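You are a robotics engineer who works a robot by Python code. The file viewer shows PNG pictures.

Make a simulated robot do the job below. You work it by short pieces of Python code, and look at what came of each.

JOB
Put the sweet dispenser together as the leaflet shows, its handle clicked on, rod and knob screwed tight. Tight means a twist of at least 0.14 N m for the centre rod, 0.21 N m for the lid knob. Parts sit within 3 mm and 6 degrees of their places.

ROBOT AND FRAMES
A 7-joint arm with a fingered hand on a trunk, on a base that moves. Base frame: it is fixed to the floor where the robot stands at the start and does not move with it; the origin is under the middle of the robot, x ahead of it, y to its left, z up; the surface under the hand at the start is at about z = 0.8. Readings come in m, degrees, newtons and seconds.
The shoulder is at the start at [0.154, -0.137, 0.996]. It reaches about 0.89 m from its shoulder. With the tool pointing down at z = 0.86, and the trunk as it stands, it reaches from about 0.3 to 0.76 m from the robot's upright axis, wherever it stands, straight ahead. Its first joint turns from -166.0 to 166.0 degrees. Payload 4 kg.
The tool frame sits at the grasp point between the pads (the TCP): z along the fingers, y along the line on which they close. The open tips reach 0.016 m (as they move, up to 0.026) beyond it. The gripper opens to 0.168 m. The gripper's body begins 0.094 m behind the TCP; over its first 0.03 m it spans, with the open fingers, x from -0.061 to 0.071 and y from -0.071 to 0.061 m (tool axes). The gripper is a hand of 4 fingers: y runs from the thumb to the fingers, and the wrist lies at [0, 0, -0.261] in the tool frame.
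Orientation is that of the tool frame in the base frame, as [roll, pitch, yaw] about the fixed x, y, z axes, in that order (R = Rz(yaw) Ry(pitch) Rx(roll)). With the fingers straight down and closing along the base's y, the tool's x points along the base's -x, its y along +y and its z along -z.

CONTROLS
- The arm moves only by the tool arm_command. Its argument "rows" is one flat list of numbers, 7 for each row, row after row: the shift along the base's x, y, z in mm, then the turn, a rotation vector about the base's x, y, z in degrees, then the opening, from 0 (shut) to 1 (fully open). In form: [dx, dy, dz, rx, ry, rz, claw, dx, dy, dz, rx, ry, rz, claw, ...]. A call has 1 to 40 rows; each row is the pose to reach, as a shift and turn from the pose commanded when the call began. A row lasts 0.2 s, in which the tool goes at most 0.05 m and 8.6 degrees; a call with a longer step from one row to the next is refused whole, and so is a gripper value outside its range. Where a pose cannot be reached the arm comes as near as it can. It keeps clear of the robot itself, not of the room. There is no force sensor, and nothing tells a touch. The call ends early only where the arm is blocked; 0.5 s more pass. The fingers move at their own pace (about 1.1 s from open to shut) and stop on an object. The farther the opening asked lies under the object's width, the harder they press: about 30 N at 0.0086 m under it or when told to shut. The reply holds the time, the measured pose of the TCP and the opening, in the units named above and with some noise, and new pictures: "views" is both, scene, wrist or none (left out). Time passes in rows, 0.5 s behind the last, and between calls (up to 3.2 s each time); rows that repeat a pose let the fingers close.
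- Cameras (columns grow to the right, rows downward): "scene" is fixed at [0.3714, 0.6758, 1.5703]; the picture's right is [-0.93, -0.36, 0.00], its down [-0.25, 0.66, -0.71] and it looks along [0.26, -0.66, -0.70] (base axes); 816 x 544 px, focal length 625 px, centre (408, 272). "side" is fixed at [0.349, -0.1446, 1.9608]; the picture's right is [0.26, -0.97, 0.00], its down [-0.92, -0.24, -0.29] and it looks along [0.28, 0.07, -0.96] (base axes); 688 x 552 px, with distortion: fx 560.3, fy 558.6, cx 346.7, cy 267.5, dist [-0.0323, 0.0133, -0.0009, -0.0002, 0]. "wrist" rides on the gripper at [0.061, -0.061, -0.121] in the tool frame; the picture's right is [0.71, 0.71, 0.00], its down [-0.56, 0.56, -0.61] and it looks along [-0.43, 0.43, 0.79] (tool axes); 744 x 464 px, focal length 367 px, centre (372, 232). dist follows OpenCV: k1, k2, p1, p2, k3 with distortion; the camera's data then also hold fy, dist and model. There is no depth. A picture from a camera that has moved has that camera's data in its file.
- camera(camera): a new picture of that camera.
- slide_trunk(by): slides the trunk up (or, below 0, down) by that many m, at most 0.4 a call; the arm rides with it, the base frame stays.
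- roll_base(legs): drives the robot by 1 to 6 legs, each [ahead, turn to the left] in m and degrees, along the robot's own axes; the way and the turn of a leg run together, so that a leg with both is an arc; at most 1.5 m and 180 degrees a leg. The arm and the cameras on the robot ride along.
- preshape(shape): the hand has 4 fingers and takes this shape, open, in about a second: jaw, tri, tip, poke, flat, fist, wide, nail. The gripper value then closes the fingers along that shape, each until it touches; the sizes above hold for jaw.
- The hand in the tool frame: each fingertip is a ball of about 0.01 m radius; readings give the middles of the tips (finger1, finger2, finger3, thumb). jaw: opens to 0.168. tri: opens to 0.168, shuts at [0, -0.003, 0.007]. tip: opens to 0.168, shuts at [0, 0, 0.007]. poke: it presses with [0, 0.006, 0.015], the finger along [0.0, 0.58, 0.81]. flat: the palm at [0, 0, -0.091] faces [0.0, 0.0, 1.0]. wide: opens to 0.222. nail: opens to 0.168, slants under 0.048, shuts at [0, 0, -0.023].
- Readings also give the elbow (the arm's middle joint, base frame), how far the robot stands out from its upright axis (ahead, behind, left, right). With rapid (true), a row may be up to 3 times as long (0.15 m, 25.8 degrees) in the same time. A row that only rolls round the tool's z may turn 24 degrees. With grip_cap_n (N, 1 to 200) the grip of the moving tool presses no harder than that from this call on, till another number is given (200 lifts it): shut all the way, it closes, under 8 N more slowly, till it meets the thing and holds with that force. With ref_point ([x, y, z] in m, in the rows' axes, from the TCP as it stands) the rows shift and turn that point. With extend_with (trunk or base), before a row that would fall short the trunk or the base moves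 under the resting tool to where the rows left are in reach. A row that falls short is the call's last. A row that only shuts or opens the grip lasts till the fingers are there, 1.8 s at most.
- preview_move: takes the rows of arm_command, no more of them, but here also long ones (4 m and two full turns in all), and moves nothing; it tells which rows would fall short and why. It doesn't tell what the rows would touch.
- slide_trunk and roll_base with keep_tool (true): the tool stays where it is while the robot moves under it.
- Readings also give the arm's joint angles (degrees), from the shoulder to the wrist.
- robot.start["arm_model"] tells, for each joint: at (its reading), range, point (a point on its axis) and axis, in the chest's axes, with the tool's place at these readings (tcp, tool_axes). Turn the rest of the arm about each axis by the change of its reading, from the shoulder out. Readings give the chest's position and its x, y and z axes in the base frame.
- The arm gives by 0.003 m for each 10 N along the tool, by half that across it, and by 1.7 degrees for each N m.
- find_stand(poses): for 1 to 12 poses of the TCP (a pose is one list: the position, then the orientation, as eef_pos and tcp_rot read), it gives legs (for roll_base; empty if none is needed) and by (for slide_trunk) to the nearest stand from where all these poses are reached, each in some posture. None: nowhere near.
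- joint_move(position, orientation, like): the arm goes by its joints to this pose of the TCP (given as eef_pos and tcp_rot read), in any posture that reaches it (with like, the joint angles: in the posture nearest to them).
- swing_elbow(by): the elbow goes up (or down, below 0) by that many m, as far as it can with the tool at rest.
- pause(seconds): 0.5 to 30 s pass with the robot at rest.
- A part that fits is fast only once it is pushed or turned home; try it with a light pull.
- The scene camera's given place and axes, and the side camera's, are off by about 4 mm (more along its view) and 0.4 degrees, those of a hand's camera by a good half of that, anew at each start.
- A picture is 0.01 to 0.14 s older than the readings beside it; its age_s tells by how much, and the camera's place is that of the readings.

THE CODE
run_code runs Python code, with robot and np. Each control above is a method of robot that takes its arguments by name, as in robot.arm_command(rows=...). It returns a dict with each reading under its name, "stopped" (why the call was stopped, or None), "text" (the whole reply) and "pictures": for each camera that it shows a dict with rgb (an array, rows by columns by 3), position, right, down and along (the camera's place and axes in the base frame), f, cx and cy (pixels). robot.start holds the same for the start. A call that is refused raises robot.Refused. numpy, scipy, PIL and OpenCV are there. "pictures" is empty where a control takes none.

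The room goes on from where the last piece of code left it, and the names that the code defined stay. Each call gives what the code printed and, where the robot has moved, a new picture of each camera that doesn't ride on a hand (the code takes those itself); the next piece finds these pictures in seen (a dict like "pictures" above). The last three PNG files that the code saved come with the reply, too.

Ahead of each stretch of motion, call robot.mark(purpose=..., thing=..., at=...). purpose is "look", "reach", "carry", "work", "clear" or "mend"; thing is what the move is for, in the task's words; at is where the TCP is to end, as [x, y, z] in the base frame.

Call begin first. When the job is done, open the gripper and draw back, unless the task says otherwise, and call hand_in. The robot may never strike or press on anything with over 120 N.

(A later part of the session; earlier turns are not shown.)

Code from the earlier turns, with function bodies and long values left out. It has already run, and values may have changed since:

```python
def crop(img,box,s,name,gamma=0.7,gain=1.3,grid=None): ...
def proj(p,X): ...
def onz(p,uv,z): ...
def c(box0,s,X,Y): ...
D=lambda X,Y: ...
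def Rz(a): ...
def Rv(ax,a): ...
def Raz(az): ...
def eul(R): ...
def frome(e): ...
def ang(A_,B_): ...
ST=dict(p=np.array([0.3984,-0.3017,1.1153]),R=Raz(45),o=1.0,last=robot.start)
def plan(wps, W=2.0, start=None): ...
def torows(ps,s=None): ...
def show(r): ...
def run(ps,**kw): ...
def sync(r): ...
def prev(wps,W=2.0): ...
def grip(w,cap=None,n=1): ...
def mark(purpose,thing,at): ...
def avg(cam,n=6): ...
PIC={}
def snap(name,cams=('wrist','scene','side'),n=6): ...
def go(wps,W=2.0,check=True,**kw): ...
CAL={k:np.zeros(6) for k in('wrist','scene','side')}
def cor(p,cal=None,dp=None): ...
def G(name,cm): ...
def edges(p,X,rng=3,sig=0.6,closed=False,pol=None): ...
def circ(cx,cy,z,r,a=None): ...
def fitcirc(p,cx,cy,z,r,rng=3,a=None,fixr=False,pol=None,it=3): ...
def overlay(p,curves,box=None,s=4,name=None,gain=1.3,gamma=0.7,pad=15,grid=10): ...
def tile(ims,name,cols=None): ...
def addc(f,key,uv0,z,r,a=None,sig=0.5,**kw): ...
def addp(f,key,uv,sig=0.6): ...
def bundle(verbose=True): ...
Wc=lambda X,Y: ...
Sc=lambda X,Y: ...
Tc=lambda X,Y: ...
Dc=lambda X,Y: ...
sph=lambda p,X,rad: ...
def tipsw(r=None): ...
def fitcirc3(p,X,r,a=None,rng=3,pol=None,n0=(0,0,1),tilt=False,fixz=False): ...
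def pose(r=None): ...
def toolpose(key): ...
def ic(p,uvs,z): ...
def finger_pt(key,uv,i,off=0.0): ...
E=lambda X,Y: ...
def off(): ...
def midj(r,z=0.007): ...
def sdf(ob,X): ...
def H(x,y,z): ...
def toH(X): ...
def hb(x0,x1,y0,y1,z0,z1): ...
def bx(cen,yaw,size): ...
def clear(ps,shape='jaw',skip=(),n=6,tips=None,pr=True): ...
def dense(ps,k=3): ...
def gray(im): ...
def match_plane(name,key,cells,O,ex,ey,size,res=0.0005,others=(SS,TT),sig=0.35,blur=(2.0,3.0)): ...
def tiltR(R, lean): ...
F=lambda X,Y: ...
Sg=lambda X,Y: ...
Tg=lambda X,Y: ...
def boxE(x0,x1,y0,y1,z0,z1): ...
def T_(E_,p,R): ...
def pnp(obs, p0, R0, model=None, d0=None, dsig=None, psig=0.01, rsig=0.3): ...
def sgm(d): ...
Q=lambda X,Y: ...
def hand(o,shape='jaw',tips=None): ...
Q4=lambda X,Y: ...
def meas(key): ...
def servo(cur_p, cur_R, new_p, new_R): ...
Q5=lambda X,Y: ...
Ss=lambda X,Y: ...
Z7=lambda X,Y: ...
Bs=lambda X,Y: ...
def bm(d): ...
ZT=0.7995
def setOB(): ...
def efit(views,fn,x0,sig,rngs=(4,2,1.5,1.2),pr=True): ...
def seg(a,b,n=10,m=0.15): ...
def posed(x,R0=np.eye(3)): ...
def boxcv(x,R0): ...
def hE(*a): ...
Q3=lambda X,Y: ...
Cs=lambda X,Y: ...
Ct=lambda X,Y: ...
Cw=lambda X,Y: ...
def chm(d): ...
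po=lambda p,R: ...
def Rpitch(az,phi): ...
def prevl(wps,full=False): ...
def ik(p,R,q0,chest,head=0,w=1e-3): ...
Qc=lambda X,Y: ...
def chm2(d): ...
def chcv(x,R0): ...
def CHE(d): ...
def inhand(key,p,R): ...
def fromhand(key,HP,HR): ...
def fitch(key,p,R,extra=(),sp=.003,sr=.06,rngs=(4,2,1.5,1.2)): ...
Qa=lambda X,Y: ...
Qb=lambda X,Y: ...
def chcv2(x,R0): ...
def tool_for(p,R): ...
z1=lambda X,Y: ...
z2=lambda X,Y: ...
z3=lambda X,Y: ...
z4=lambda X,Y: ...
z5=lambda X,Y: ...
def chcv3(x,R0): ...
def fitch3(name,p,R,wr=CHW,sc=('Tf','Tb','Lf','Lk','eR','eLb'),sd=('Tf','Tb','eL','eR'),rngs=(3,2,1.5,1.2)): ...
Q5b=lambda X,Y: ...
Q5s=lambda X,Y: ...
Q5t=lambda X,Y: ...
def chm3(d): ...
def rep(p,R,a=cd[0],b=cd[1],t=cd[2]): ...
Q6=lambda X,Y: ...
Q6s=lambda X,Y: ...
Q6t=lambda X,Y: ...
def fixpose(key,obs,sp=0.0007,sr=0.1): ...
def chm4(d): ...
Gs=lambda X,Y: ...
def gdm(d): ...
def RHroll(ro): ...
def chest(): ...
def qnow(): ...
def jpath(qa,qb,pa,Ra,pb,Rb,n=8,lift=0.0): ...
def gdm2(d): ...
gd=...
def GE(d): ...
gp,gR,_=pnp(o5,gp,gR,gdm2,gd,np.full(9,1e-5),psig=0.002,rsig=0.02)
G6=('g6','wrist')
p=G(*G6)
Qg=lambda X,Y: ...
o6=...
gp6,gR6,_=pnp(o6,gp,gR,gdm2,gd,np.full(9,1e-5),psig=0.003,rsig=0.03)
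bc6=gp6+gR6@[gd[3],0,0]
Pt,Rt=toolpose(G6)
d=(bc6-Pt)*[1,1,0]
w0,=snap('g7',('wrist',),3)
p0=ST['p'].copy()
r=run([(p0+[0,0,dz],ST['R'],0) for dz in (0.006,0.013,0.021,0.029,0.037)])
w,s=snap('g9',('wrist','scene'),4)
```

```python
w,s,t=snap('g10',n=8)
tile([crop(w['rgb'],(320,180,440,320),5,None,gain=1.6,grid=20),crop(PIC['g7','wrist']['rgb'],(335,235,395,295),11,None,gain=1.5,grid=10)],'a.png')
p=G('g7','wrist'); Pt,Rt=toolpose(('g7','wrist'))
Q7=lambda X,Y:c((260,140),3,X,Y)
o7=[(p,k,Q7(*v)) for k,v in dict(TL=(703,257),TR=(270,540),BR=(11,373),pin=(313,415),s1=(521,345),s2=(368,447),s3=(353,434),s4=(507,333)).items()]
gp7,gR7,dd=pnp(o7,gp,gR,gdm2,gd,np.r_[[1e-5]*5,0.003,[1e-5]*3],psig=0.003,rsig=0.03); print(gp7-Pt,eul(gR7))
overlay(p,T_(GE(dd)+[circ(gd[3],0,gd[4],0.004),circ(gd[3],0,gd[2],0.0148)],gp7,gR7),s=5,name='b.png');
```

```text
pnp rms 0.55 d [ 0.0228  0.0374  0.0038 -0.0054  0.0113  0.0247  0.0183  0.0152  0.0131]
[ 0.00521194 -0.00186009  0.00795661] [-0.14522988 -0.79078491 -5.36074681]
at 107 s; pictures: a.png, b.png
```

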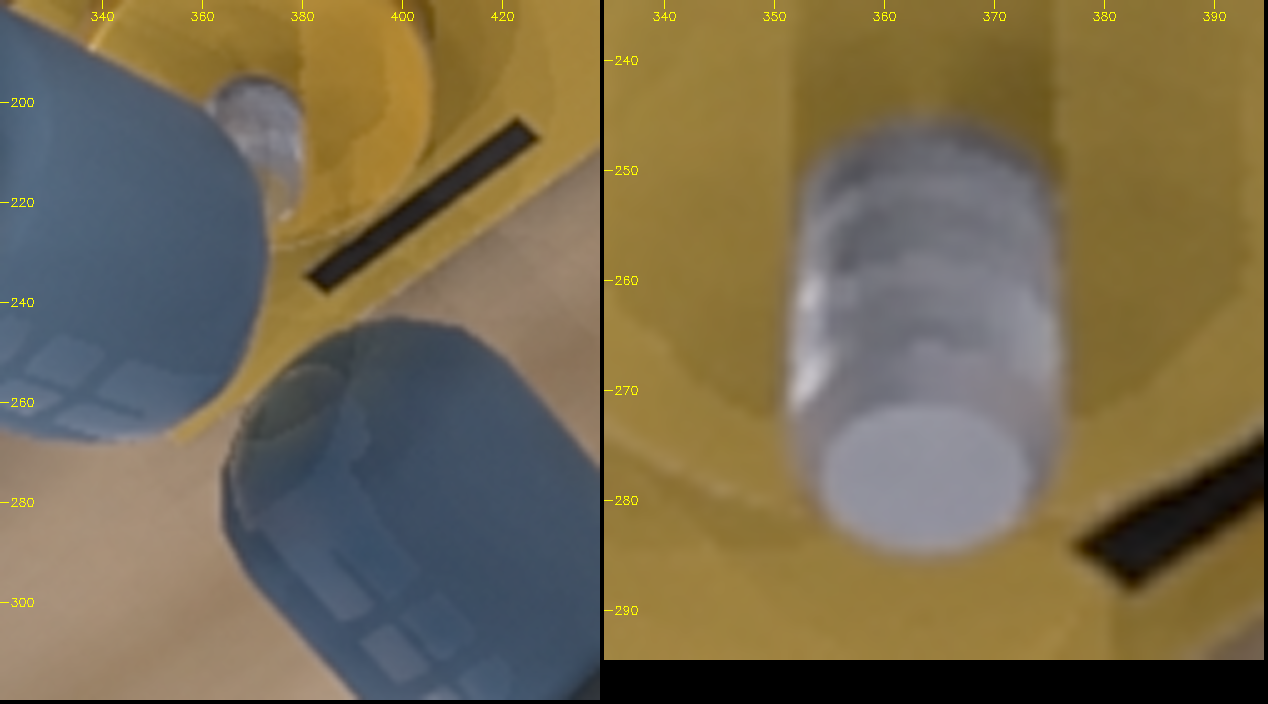

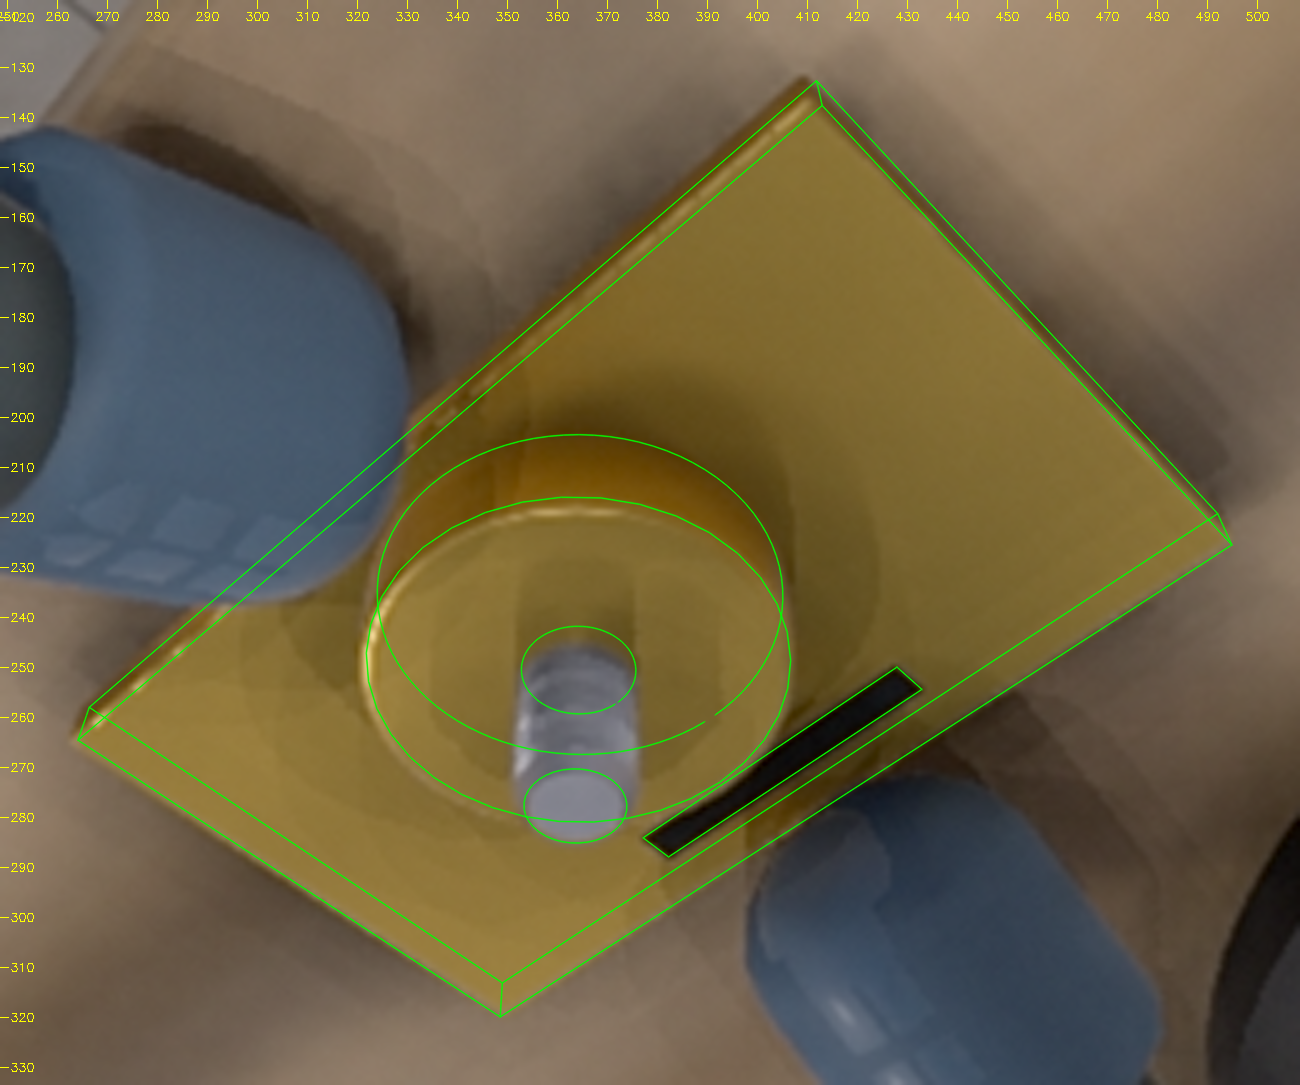

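```python
import inspect
snap('g0')
from PIL import Image
Image.fromarray(np.clip(PIC['g0','wrist']['rgb'],0,255).astype(np.uint8)).resize((1488,928),Image.LANCZOS).save('w.png')
p=G('g0','scene'); uv=proj(p,np.array([[0.4685,0.2203,0.81]]))[0]; print(uv)
crop(PIC['g0','scene']['rgb'],(int(uv[0]-90),int(uv[1]-90),int(uv[0]+90),int(uv[1]+50)),6,'s.png')
p=G('g0','wrist'); uv=proj(p,np.array([[0.4631,0.2207,0.815]]))[0]; print(uv)
crop(PIC['g0','wrist']['rgb'],(int(uv[0]-110),int(uv[1]-90),int(uv[0]+110),int(uv[1]+70)),6,'w2.png')
print(robot.start.keys())
print(robot.start['text'][:6000])
```

```text
[465.29720871 427.47859434]
[362.97148    202.63631009]
dict_keys(['stopped', 'text', 'clock', 'eef_pos', 'tcp_rot', 'opening', 'shape', 'fingertips', 'joint angles', 'elbow', 'trunk travel left (down, up)', 'robot x, y, heading', 'stands out', 'chest position', 'chest axes', 'pictures', 'arm_model'])
clock: 0.0
eef_pos: [0.3982, -0.302, 1.1154]
tcp_rot: [180.0, 0.0, 179.9]
opening: 0.1681
shape: jaw
fingertips: [[0.093, 0.0, 0.0071], [0.0, 0.0932, 0.0072], [-0.0931, -0.0003, 0.0065], [-0.0005, -0.0933, 0.0073]]
joint angles: [55.5, -16.4, -5.2, 95.2, -20.7, 90.0, -108.4]
elbow: [0.1633, -0.1456, 1.3382]
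trunk travel left (down, up): [-0.56, 0.03]
robot x, y, heading: [-0.0002, -0.0003, -0.2]
stands out: [0.503, 0.255, 0.267, 0.407]
chest position: [0.0006, 0.0003, 1.0756]
chest axes: [[1.0, 0.0, 0.0], [0.0, 1.0, 0.0], [0.0, 0.0, 1.0]]
at 107 s; pictures: w.png, s.png, w2.png
```

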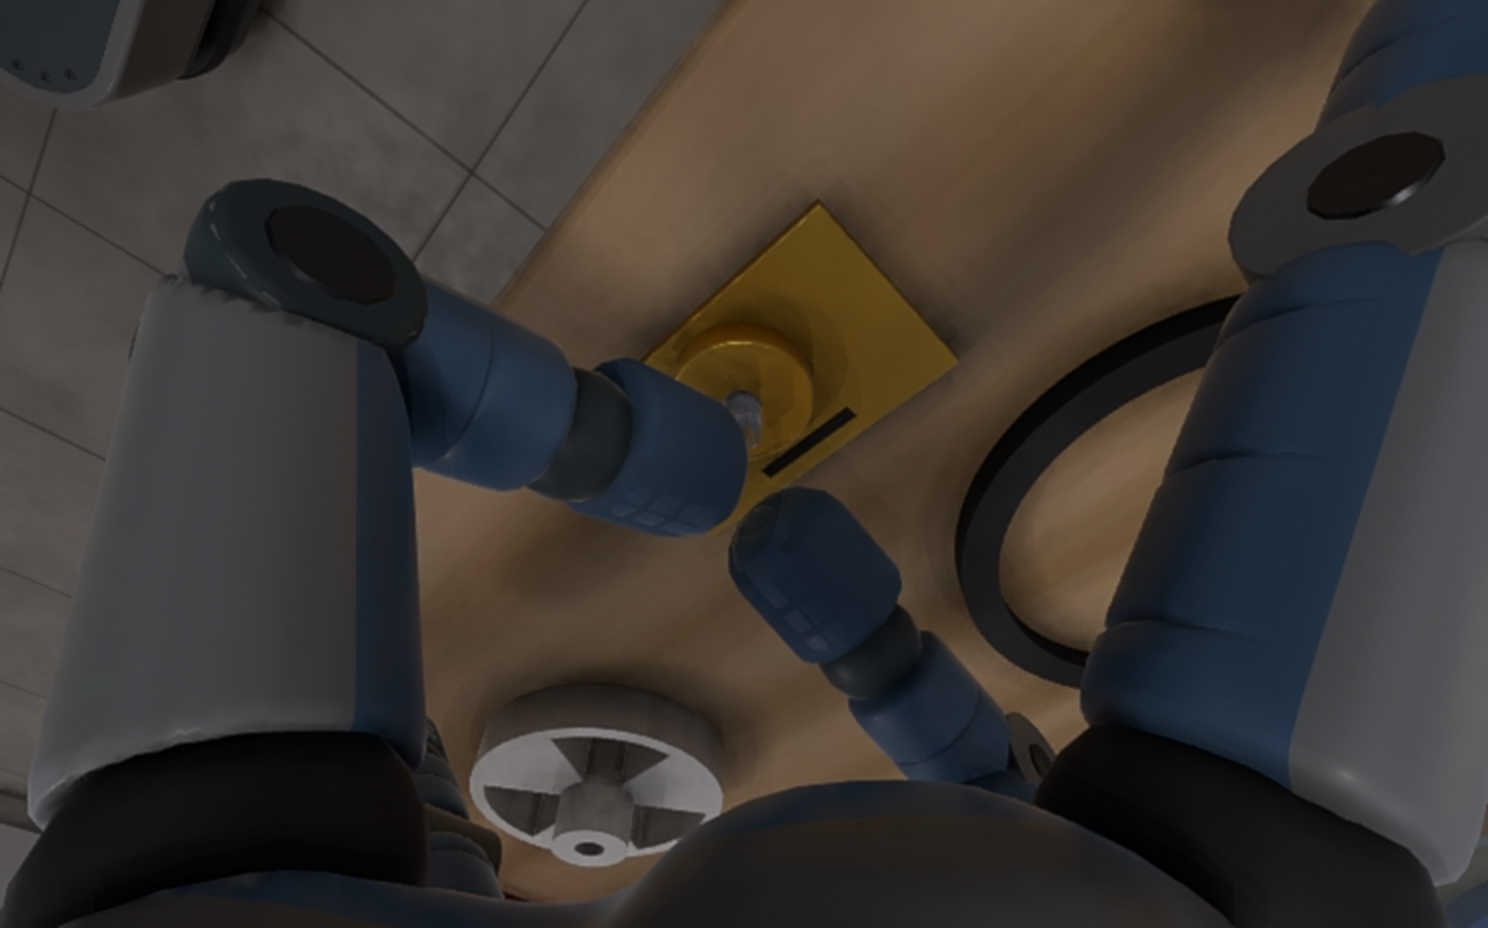

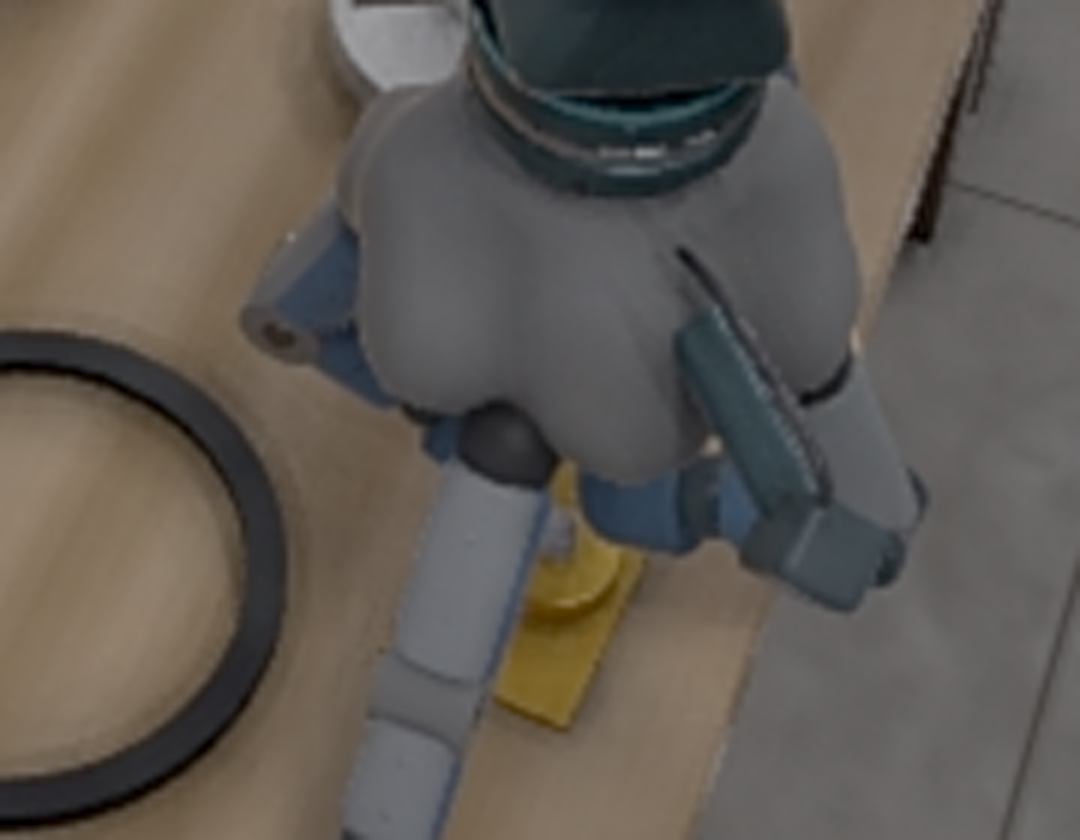

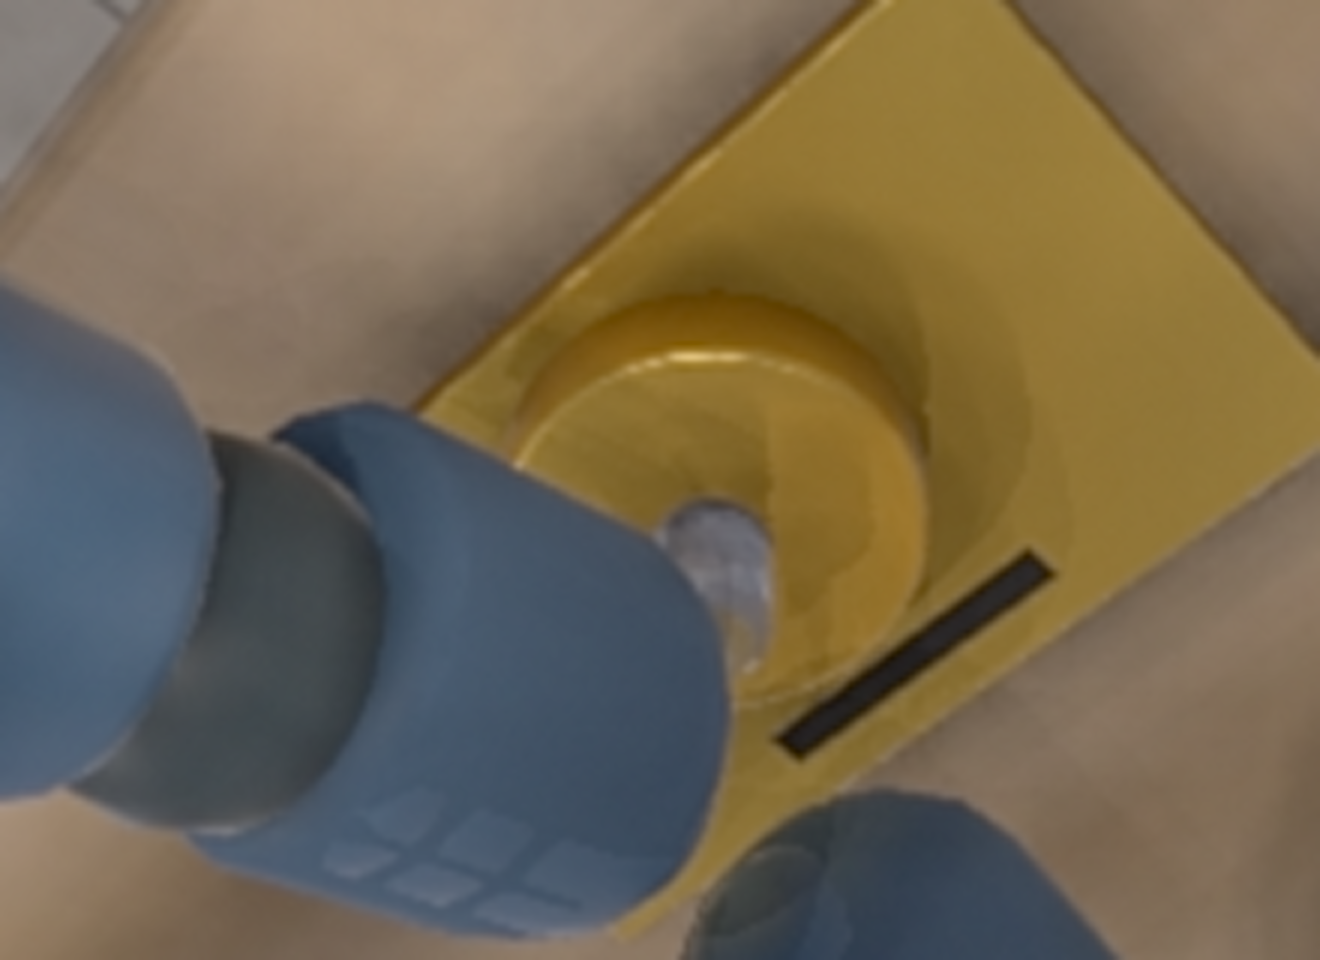

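```python
R0=ST['R'].copy()
mark('mend','coin plate',[0.466,0.2205,0.8285])
r=go([(np.array([0.466,0.2195,0.846]),R0,0.0,0.1)])
r=robot.preshape(shape='tri'); ST['o']=1.0; ST['last']=r
print(r['fingertips'],r['opening'])
r=go([(np.array([0.466,0.2195,0.838]),R0,0.03,0.1)])
print(r['fingertips'],r['opening'],r['eef_pos'],r['tcp_rot'])
snap('g1')
p=G('g1','wrist'); uv=proj(p,np.array([[0.4631,0.2207,0.815]]))[0]; print(uv)
Image.fromarray(np.clip(PIC['g1','wrist']['rgb'],0,255).astype(np.uint8)).resize((1488,928),Image.LANCZOS).save('w.png')
crop(PIC['g1','wrist']['rgb'],(int(uv[0]-110),int(uv[1]-90),int(uv[0]+110),int(uv[1]+70)),6,'w2.png',grid=10)
```

```text
t 109.5 pos [0.4647, 0.2197, 0.8452] rot [-179.9, -0.1, 85.8] open 0.0001 q [-8.7, -17.5, 40.8, 87.7, -0.1, 51.5, 30.2] stopped None err mm [-1.3  0.2 -0.8] deg 0.24
[[0.0933, -0.0005, 0.0076], [-0.0002, 0.0856, 0.0093], [-0.0931, -0.0004, 0.0068], [0.0004, -0.0893, 0.0078]] 0.1658
t 111.8 pos [0.4646, 0.2202, 0.8382] rot [-180.0, -0.1, 85.8] open 0.0941 q [-8.7, -17.5, 41.7, 88.0, -0.1, 50.3, 30.2] stopped None err mm [-1.4  0.7  0.2] deg 0.22
[[0.0579, -0.0005, 0.0068], [-0.0001, 0.0587, 0.0074], [-0.0592, 0.0005, 0.0066], [0.0001, -0.0535, 0.0067]] 0.0941 [0.4646, 0.2202, 0.8382] [-180.0, -0.1, 85.8]
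[367.19718522 187.44658702]
at 113 s; pictures: scene, side, w.png, w2.png
```

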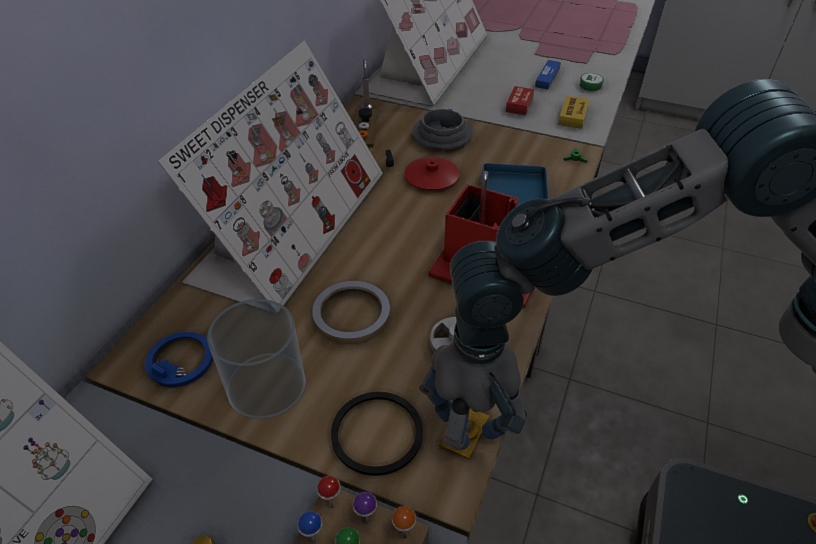

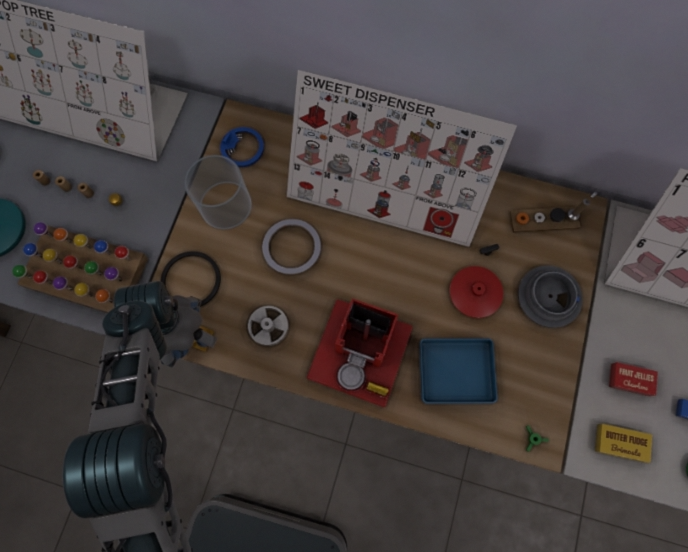

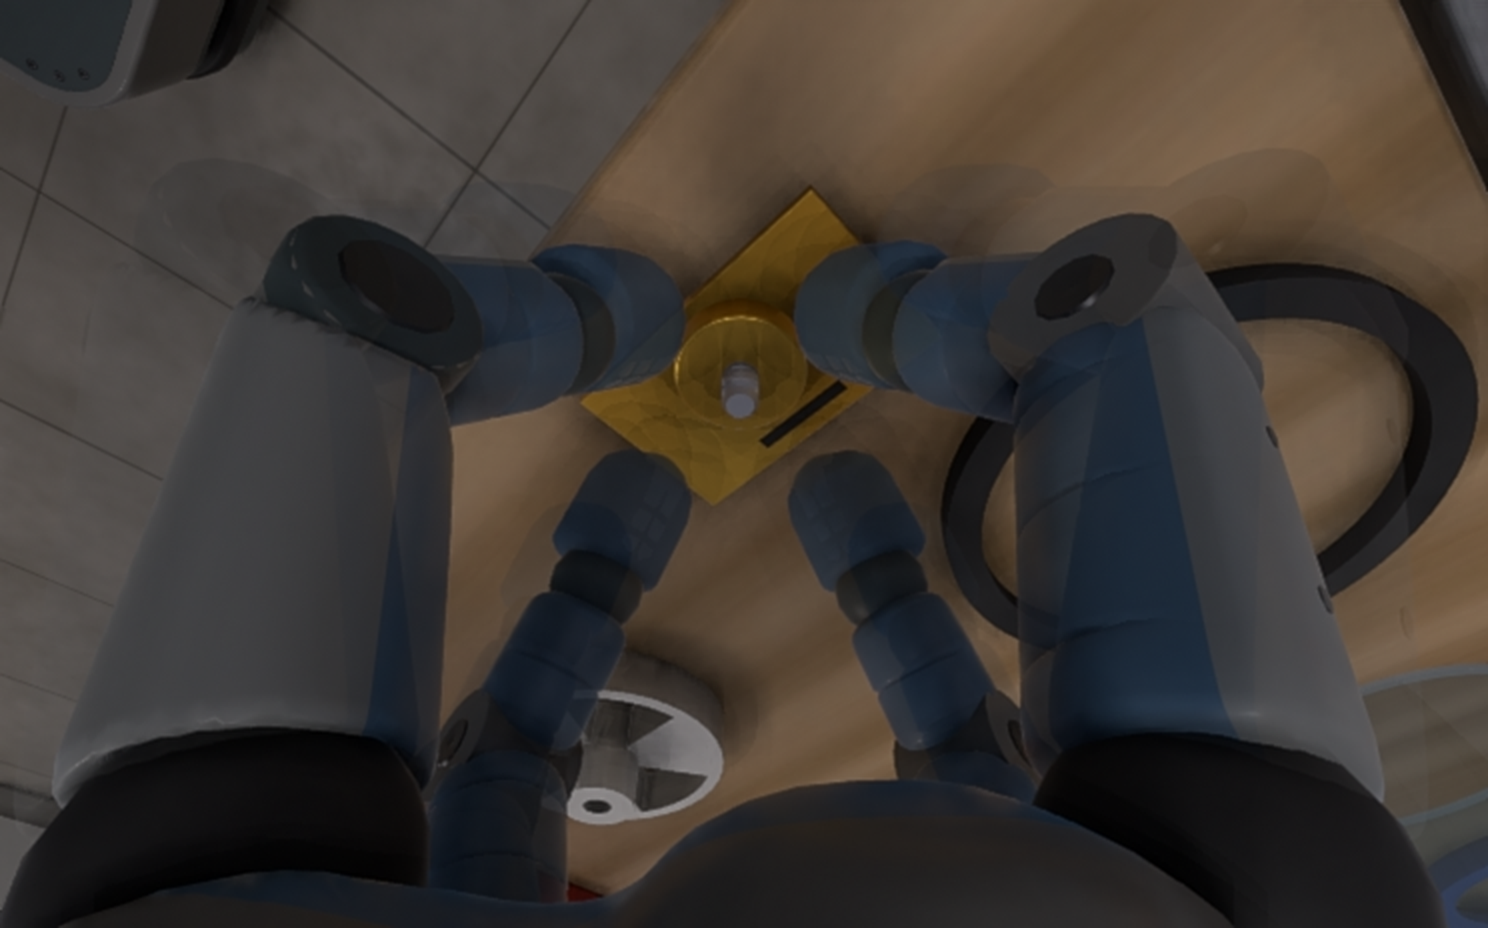

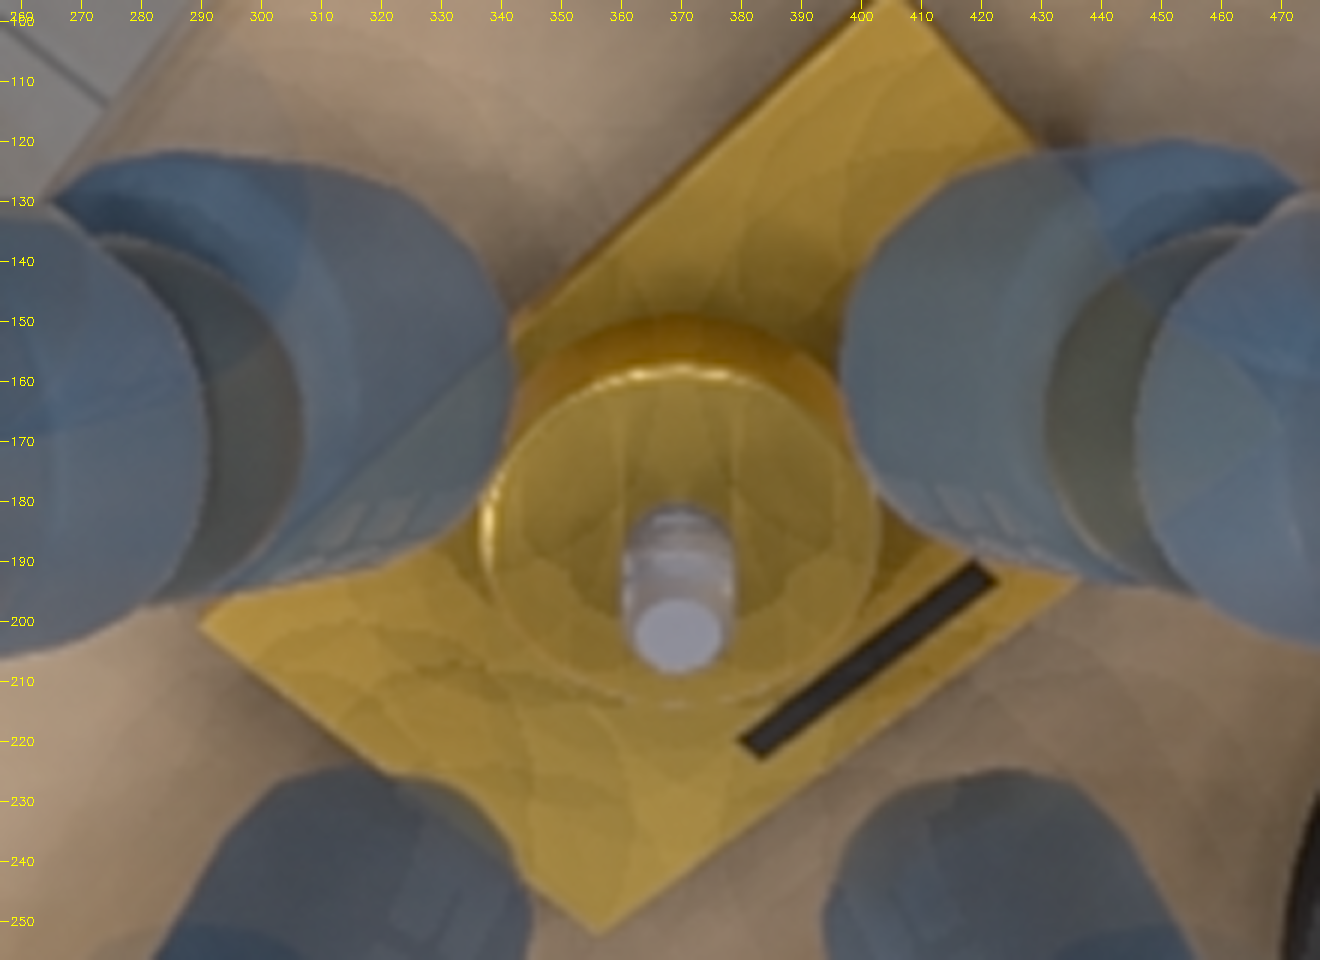

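```python
snap('g2')
p=G('g2','wrist')
print(p.keys())
im=crop(PIC['g2','wrist']['rgb'],(325,140,415,225),12,'w2.png',grid=5)
print(gd,gp,frome if False else eul(gR))
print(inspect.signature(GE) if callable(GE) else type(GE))
m=gdm2(gd); print(type(m)); print(m)
print(toolpose('g2'))
```

```text
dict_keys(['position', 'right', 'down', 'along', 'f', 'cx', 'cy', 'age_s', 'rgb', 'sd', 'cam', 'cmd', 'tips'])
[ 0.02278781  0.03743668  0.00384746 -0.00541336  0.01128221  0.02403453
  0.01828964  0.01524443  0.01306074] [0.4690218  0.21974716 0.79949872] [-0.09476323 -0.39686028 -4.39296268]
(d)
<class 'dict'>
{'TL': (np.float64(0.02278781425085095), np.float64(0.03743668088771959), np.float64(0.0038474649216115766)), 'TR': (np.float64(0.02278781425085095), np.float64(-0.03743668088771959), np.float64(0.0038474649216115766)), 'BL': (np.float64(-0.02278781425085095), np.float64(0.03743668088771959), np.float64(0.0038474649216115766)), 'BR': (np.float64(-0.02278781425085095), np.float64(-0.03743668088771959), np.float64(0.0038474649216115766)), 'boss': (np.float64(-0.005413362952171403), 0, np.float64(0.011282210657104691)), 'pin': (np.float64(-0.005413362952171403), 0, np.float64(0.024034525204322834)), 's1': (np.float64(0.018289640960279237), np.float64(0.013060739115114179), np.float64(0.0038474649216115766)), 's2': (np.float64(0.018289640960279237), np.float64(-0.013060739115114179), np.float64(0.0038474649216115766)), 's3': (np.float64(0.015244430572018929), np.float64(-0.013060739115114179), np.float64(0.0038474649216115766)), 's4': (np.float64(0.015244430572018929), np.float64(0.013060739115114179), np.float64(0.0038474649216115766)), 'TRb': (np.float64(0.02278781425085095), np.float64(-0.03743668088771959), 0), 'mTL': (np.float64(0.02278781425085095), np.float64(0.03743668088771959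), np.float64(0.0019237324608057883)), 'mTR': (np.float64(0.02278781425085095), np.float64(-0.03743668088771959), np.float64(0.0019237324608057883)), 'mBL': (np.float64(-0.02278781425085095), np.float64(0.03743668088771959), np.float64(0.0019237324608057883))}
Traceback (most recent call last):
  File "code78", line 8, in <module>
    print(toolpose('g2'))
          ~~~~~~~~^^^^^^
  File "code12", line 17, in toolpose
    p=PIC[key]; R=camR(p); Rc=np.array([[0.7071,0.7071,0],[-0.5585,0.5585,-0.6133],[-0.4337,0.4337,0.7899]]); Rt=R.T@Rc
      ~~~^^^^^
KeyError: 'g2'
at 113 s; pictures: w2.png
```

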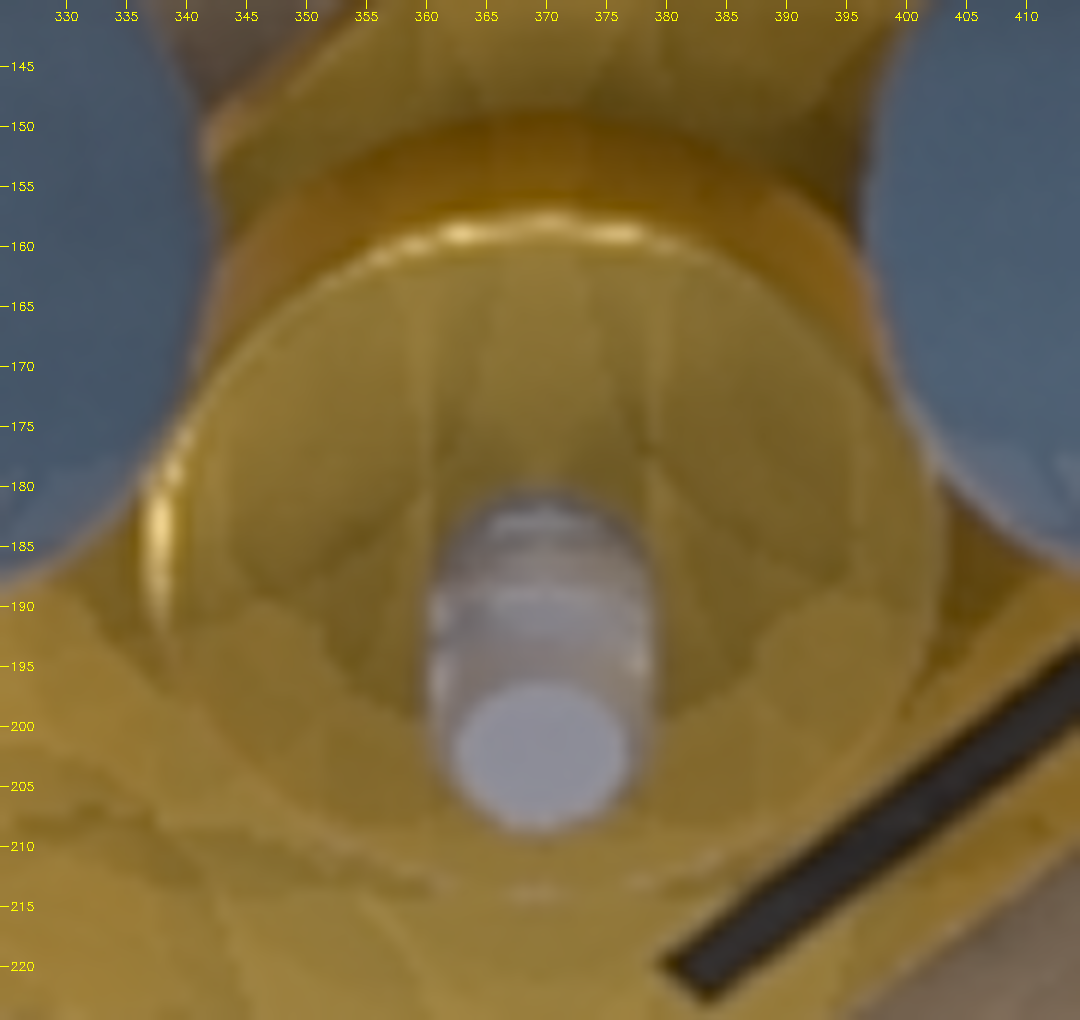

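```python
p=G('g2','wrist')
print(p['tips'],p['cmd'])
tp,tR=toolpose(('g2','wrist')); print(tp,eul(tR))
from scipy.optimize import least_squares
def silh(cx,cy,z,r):
    uv=proj(p,circ(cx,cy,z,r,np.linspace(0,2*np.pi,721)) if False else np.c_[cx+r*np.cos(np.linspace(0,2*np.pi,721)),cy+r*np.sin(np.linspace(0,2*np.pi,721)),np.full(721,z)])
    return uv[:,0].min(),uv[:,0].max(),uv[:,1].min(),uv[:,1].max()
def res(x):
    cx,cy,rb,zb,rp,zp,rt=x; z0=ZT+0.0038
    a=silh(cx,cy,z0,rb); b=silh(cx,cy,zb,rb-0.0002); d=silh(cx,cy,zb,rp); e=silh(cx,cy,zp,rt)
    return [a[2]-148.8,b[2]-157.6,b[3]-214.3,b[0]-336.6,b[1]-403.3,d[2]-180.2,d[0]-360.4,d[1]-378.9,e[2]-196.3,e[3]-208.8,e[0]-362.3,e[1]-376.7]
s=least_squares(res,[0.4631,0.2207,0.0148,0.812,0.004,0.824,0.003],x_scale=0.001); print(s.x, s.x[3]-ZT,s.x[5]-ZT,np.round(s.fun,2))
for uv in [(289.5,201),(356,252.5),(404.5,94),(437,192.5)]: print(onz(p,uv,ZT+0.0038))
PINXY=s.x[:2].copy()
```

```text
[[0.0579, -0.0005, 0.0068], [-0.0001, 0.0587, 0.0074], [-0.0592, 0.0005, 0.0066], [0.0001, -0.0535, 0.0067]] (array([0.466 , 0.2195, 0.838 ]), array([[ 0.07659657,  0.99706217,  0.        ],
       [ 0.99706217, -0.07659657,  0.        ],
       [ 0.        ,  0.        , -1.        ]]))
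[0.46298239 0.22137063 0.838121  ] [-1.79982936e+02  4.43434124e-02  8.58056321e+01]
[0.46543564 0.21967361 0.01513982 0.81143448 0.00409709 0.82362298
 0.00310816] 0.011934475355086294 0.024122984055238716 [-0.   -0.06  0.5   0.03 -0.42 -0.4   0.28 -0.07  0.13 -0.13 -0.02  0.19]
[0.44381849 0.18442424 0.8033    ]
[0.48966527 0.17998484 0.8033    ]
[0.45053746 0.25838568 0.8033    ]
[0.49476494 0.23516738 0.8033    ]
at 113 s; pictures: none, as the robot has not moved
```

```python
r=robot.camera(camera='wrist'); print({k:v for k,v in r.items() if k not in('pictures','text')})
print(inhand(('g2','wrist'),np.array([*PINXY,ZT+0.024]),np.eye(3)))
import dis
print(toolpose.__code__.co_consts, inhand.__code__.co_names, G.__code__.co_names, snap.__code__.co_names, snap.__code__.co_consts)
print(CAL)
```

```text
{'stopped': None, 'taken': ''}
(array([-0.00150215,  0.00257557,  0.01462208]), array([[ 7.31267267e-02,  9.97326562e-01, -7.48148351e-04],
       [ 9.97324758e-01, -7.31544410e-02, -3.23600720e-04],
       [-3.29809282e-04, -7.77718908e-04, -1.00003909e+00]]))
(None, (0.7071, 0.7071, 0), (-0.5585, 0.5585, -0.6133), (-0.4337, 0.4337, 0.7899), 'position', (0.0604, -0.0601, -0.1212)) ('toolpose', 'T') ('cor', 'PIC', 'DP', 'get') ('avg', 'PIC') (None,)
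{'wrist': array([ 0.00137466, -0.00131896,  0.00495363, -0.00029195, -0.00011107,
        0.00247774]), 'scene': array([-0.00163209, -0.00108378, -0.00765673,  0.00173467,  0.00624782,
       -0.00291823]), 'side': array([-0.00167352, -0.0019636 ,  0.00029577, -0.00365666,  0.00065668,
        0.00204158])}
at 113 s; pictures: none, as the robot has not moved
```

```python
def ballsil(p,X,r,n=60):
    v=X-np.array(p['position']); d=np.linalg.norm(v); v=v/d
    a=np.cross(v,[0.3,0.5,0.8]); a/=np.linalg.norm(a); b=np.cross(v,a)
    t=np.linspace(0,2*np.pi,n); rr=r*np.sqrt(1-(r/d)**2)
    return X-v*r*r/d+rr*(np.outer(np.cos(t),a)+np.outer(np.sin(t),b))
def tipsov(key,tips,r=0.0095,extra=[],box=None,name='o.png',s=6):
    p=G(key,'wrist'); tp,tR=toolpose((key,'wrist'))
    cur=[ballsil(p,tp+tR@np.array(t),r) for t in tips]+extra
    return overlay(p,cur,box=box,s=s,name=name)
a=0.0245
_=tipsov('g2',[(a,0,.007),(-a,0,.007),(0,a,.007),(0,-a,.007)],box=(270,105,470,295))
```

```text
at 113 s; pictures: o.png
```

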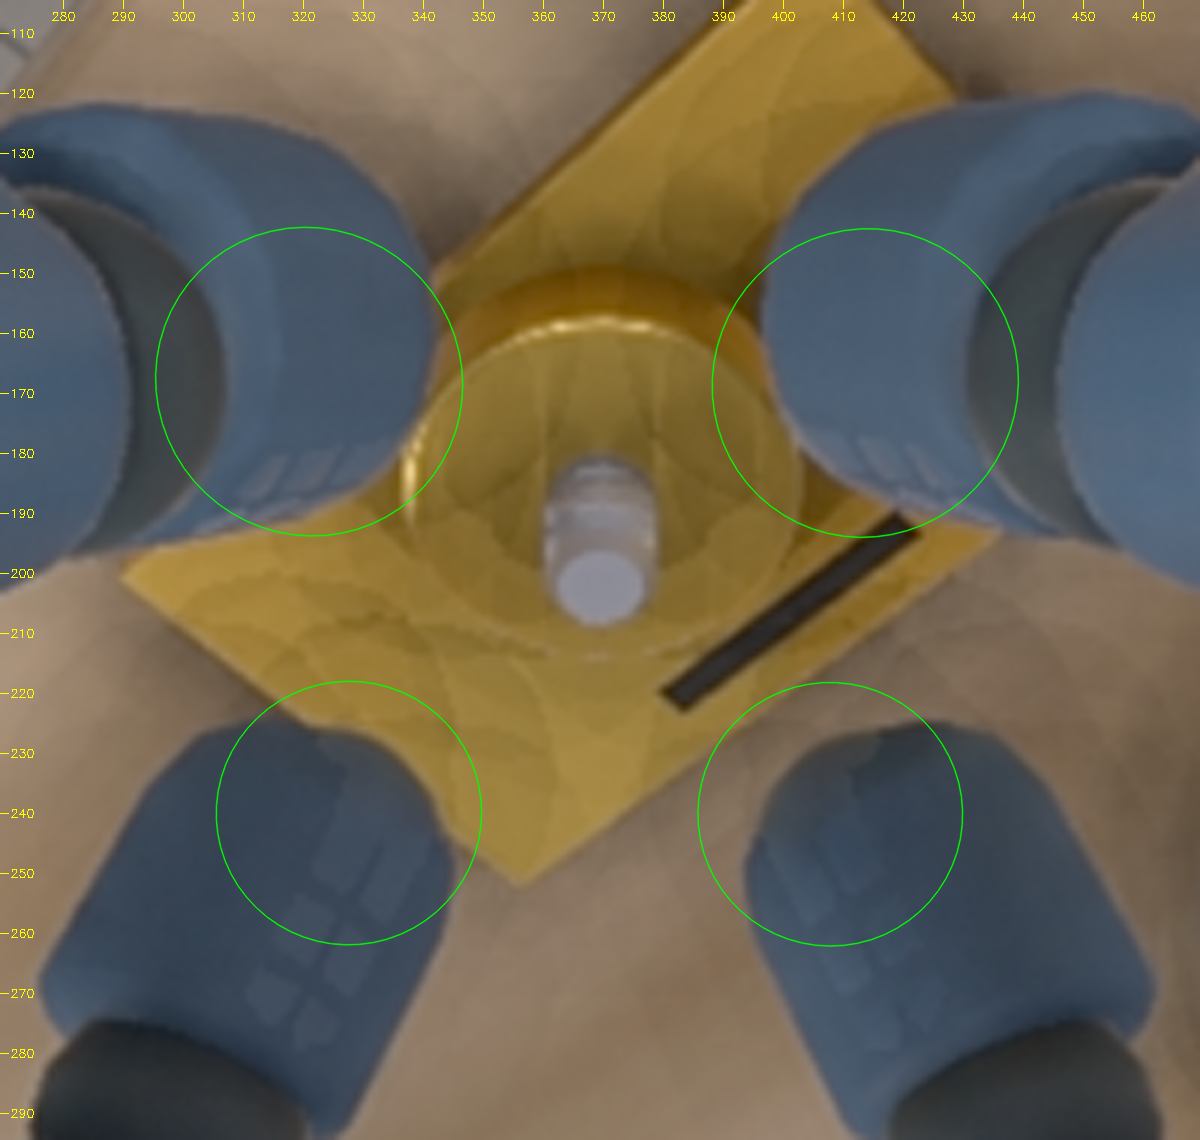

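```python
import cv2
from scipy.spatial import ConvexHull
from scipy import ndimage as ndi
def bluecont(key):
    im=PIC[key,'wrist']['rgb'].astype(float); d=ndi.gaussian_filter(im[...,2]-im[...,0],0.5)
    big=cv2.resize(d,None,fx=4,fy=4,interpolation=cv2.INTER_CUBIC)
    cs,_=cv2.findContours((big>-8).astype(np.uint8),cv2.RETR_LIST,cv2.CHAIN_APPROX_NONE)
    P=np.vstack([x[:,0,:] for x in cs if len(x)>300]).astype(float)
    return (P+0.5)/4
P=bluecont('g2')
p=G('g2','wrist'); tp,tR=toolpose(('g2','wrist'))
sel=[(P[:,0]>305)&(P[:,0]<350)&(P[:,1]>115)&(P[:,1]<198)&~((P[:,0]<335)&(P[:,1]>130)&(P[:,1]<186)&(P[:,0]<325)),
     (P[:,0]>392)&(P[:,0]<435)&(P[:,1]>115)&(P[:,1]<196)&~((P[:,1]>130)&(P[:,1]<184)&(P[:,0]>412)),
     (P[:,0]>280)&(P[:,0]<350)&(P[:,1]>218)&(P[:,1]<(258+(P[:,0]-280)*0.45)),
     (P[:,0]>388)&(P[:,0]<460)&(P[:,1]>218)&(P[:,1]<(258+(460-P[:,0])*0.45))]
dirs=[np.array([0,-1,0.]),np.array([1,0,0.]),np.array([-1,0,0.]),np.array([0,1,0.])]
def fingpts(e,rho,ze,th,R_,cr,L=0.022):
    ax=-e*np.sin(th)+np.array([0,0,1.])*np.cos(th); u=np.cross(ax,np.cross([0,0,1.],e)); v=np.cross(ax,u)
    o=e*rho+np.array([0,0,ze]); t=np.linspace(0,2*np.pi,48,endpoint=False); ring=np.outer(np.cos(t),u)+np.outer(np.sin(t),v)
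    out=[o+ring*(R_-cr+cr*np.cos(a))+ax*(-cr+cr*np.sin(a)) for a in np.linspace(0,np.pi/2,10)]
    out.append(o+ring*R_-ax*L)
    return np.vstack(out)
def hulld(uv,Q):
    h=ConvexHull(uv); return (Q@h.equations[:,:2].T+h.equations[:,2]).max(1)
def res(x):
    rho,ze,th,R_,cr,dx,dy=x; out=[]
    for e,s_ in zip(dirs,sel):
        X=fingpts(e,rho,ze,th,R_,cr)+np.array([dx,dy,0]); out.append(hulld(proj(p,tp+X@tR.T),P[s_][::4]))
    return np.concatenate(out)
s=least_squares(res,[0.02,0.013,0.8,0.011,0.007,0,0],x_scale=[.001,.001,.05,.001,.001,.001,.001],loss='soft_l1',f_scale=0.5,diff_step=None)
print(np.round(s.x,5),np.degrees(s.x[2]),np.median(abs(s.fun)))
rho,ze,th,R_,cr,dx,dy=s.x
X=fingpts(dirs[1],rho,ze,th,R_,cr); i=X[:,0].argmin(); j=X[:,2].argmax(); print('innermost',X[i],'lowest',X[j])
cur=[]
for e in dirs:
    X=tp+(fingpts(e,rho,ze,th,R_,cr)+np.array([dx,dy,0]))@tR.T; h=ConvexHull(proj(p,X)); cur.append(X[np.r_[h.vertices,h.vertices[0]]])
_=overlay(p,cur,box=(270,105,470,295),s=6,name='o.png')
```

```text
[ 0.02451  0.00874  0.6808   0.01169  0.00851  0.00254 -0.00124] 39.006980430808476 0.5183468070249546
innermost [0.01889412 0.         0.00027848] lowest [ 3.24844079e-02 -1.05869255e-18  1.26368524e-02]
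at 113 s; pictures: o.png
```

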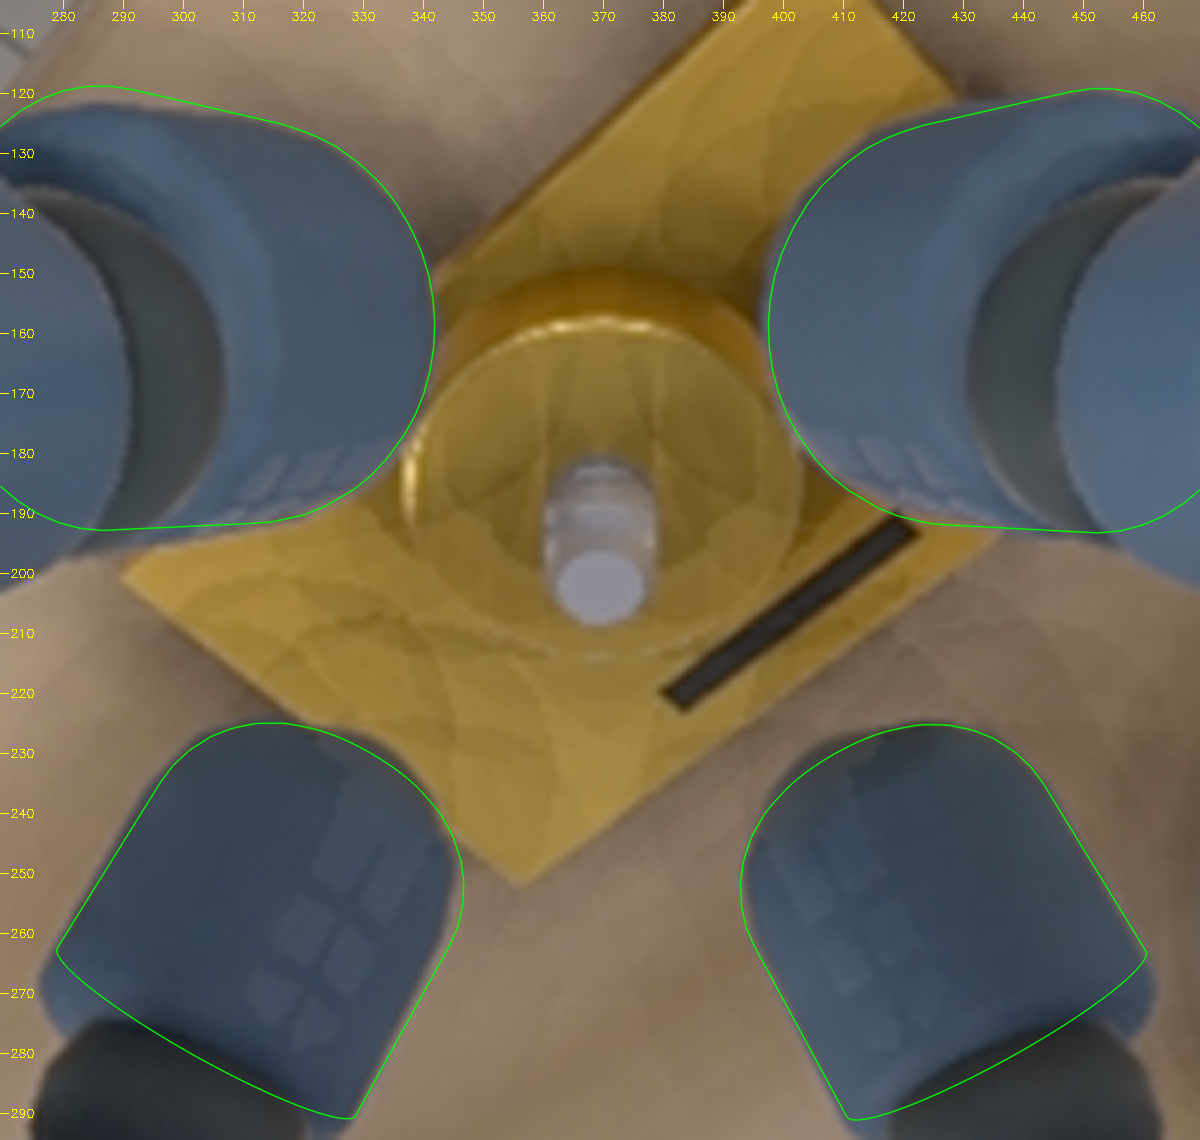

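```python
mark('reach','coin plate',[0.4678,0.2173,0.828])
r=go([(np.array([0.4678,0.2173,0.834]),R0,0.014,0.03),(np.array([0.4678,0.2173,0.828]),R0,0.014,0.02)],grip_cap_n=12)
print(r['fingertips'],r['opening'])
r=grip(0.0,12); print(r['fingertips'],r['opening'],r['eef_pos'])
snap('g3')
p=G('g3','wrist')
crop(PIC['g3','wrist']['rgb'],(260,100,480,280),6,'w2.png',grid=10)
```

```text
t 115.8 pos [0.4669, 0.2172, 0.8278] rot [-179.9, -0.1, 85.8] open 0.0154 q [-8.6, -17.3, 43.1, 87.8, -0.1, 49.2, 29.9] stopped None err mm [-0.9 -0.1 -0.2] deg 0.24
[[0.0167, -0.0004, 0.007], [0.0004, 0.0176, 0.0065], [-0.0168, 0.0006, 0.0068], [0.0003, -0.0172, 0.0064]] 0.0154
t 116.9 pos [0.4676, 0.2166, 0.8294] rot [-179.9, -0.1, 85.8] open 0.0089 q [-8.6, -17.3, 43.0, 87.7, -0.3, 49.3, 29.9] stopped None err mm [-0.2 -0.7  1.4] deg 0.24
tips [[0.0151, 0.0002, 0.0074], [0.0005, 0.0135, 0.0075], [-0.0131, -0.0001, 0.0073], [0.0002, -0.0153, 0.007]]
[[0.0151, 0.0002, 0.0074], [0.0005, 0.0135, 0.0075], [-0.0131, -0.0001, 0.0073], [0.0002, -0.0153, 0.007]] 0.0089 [0.4676, 0.2166, 0.8294]
at 117 s; pictures: scene, side, w2.png
```

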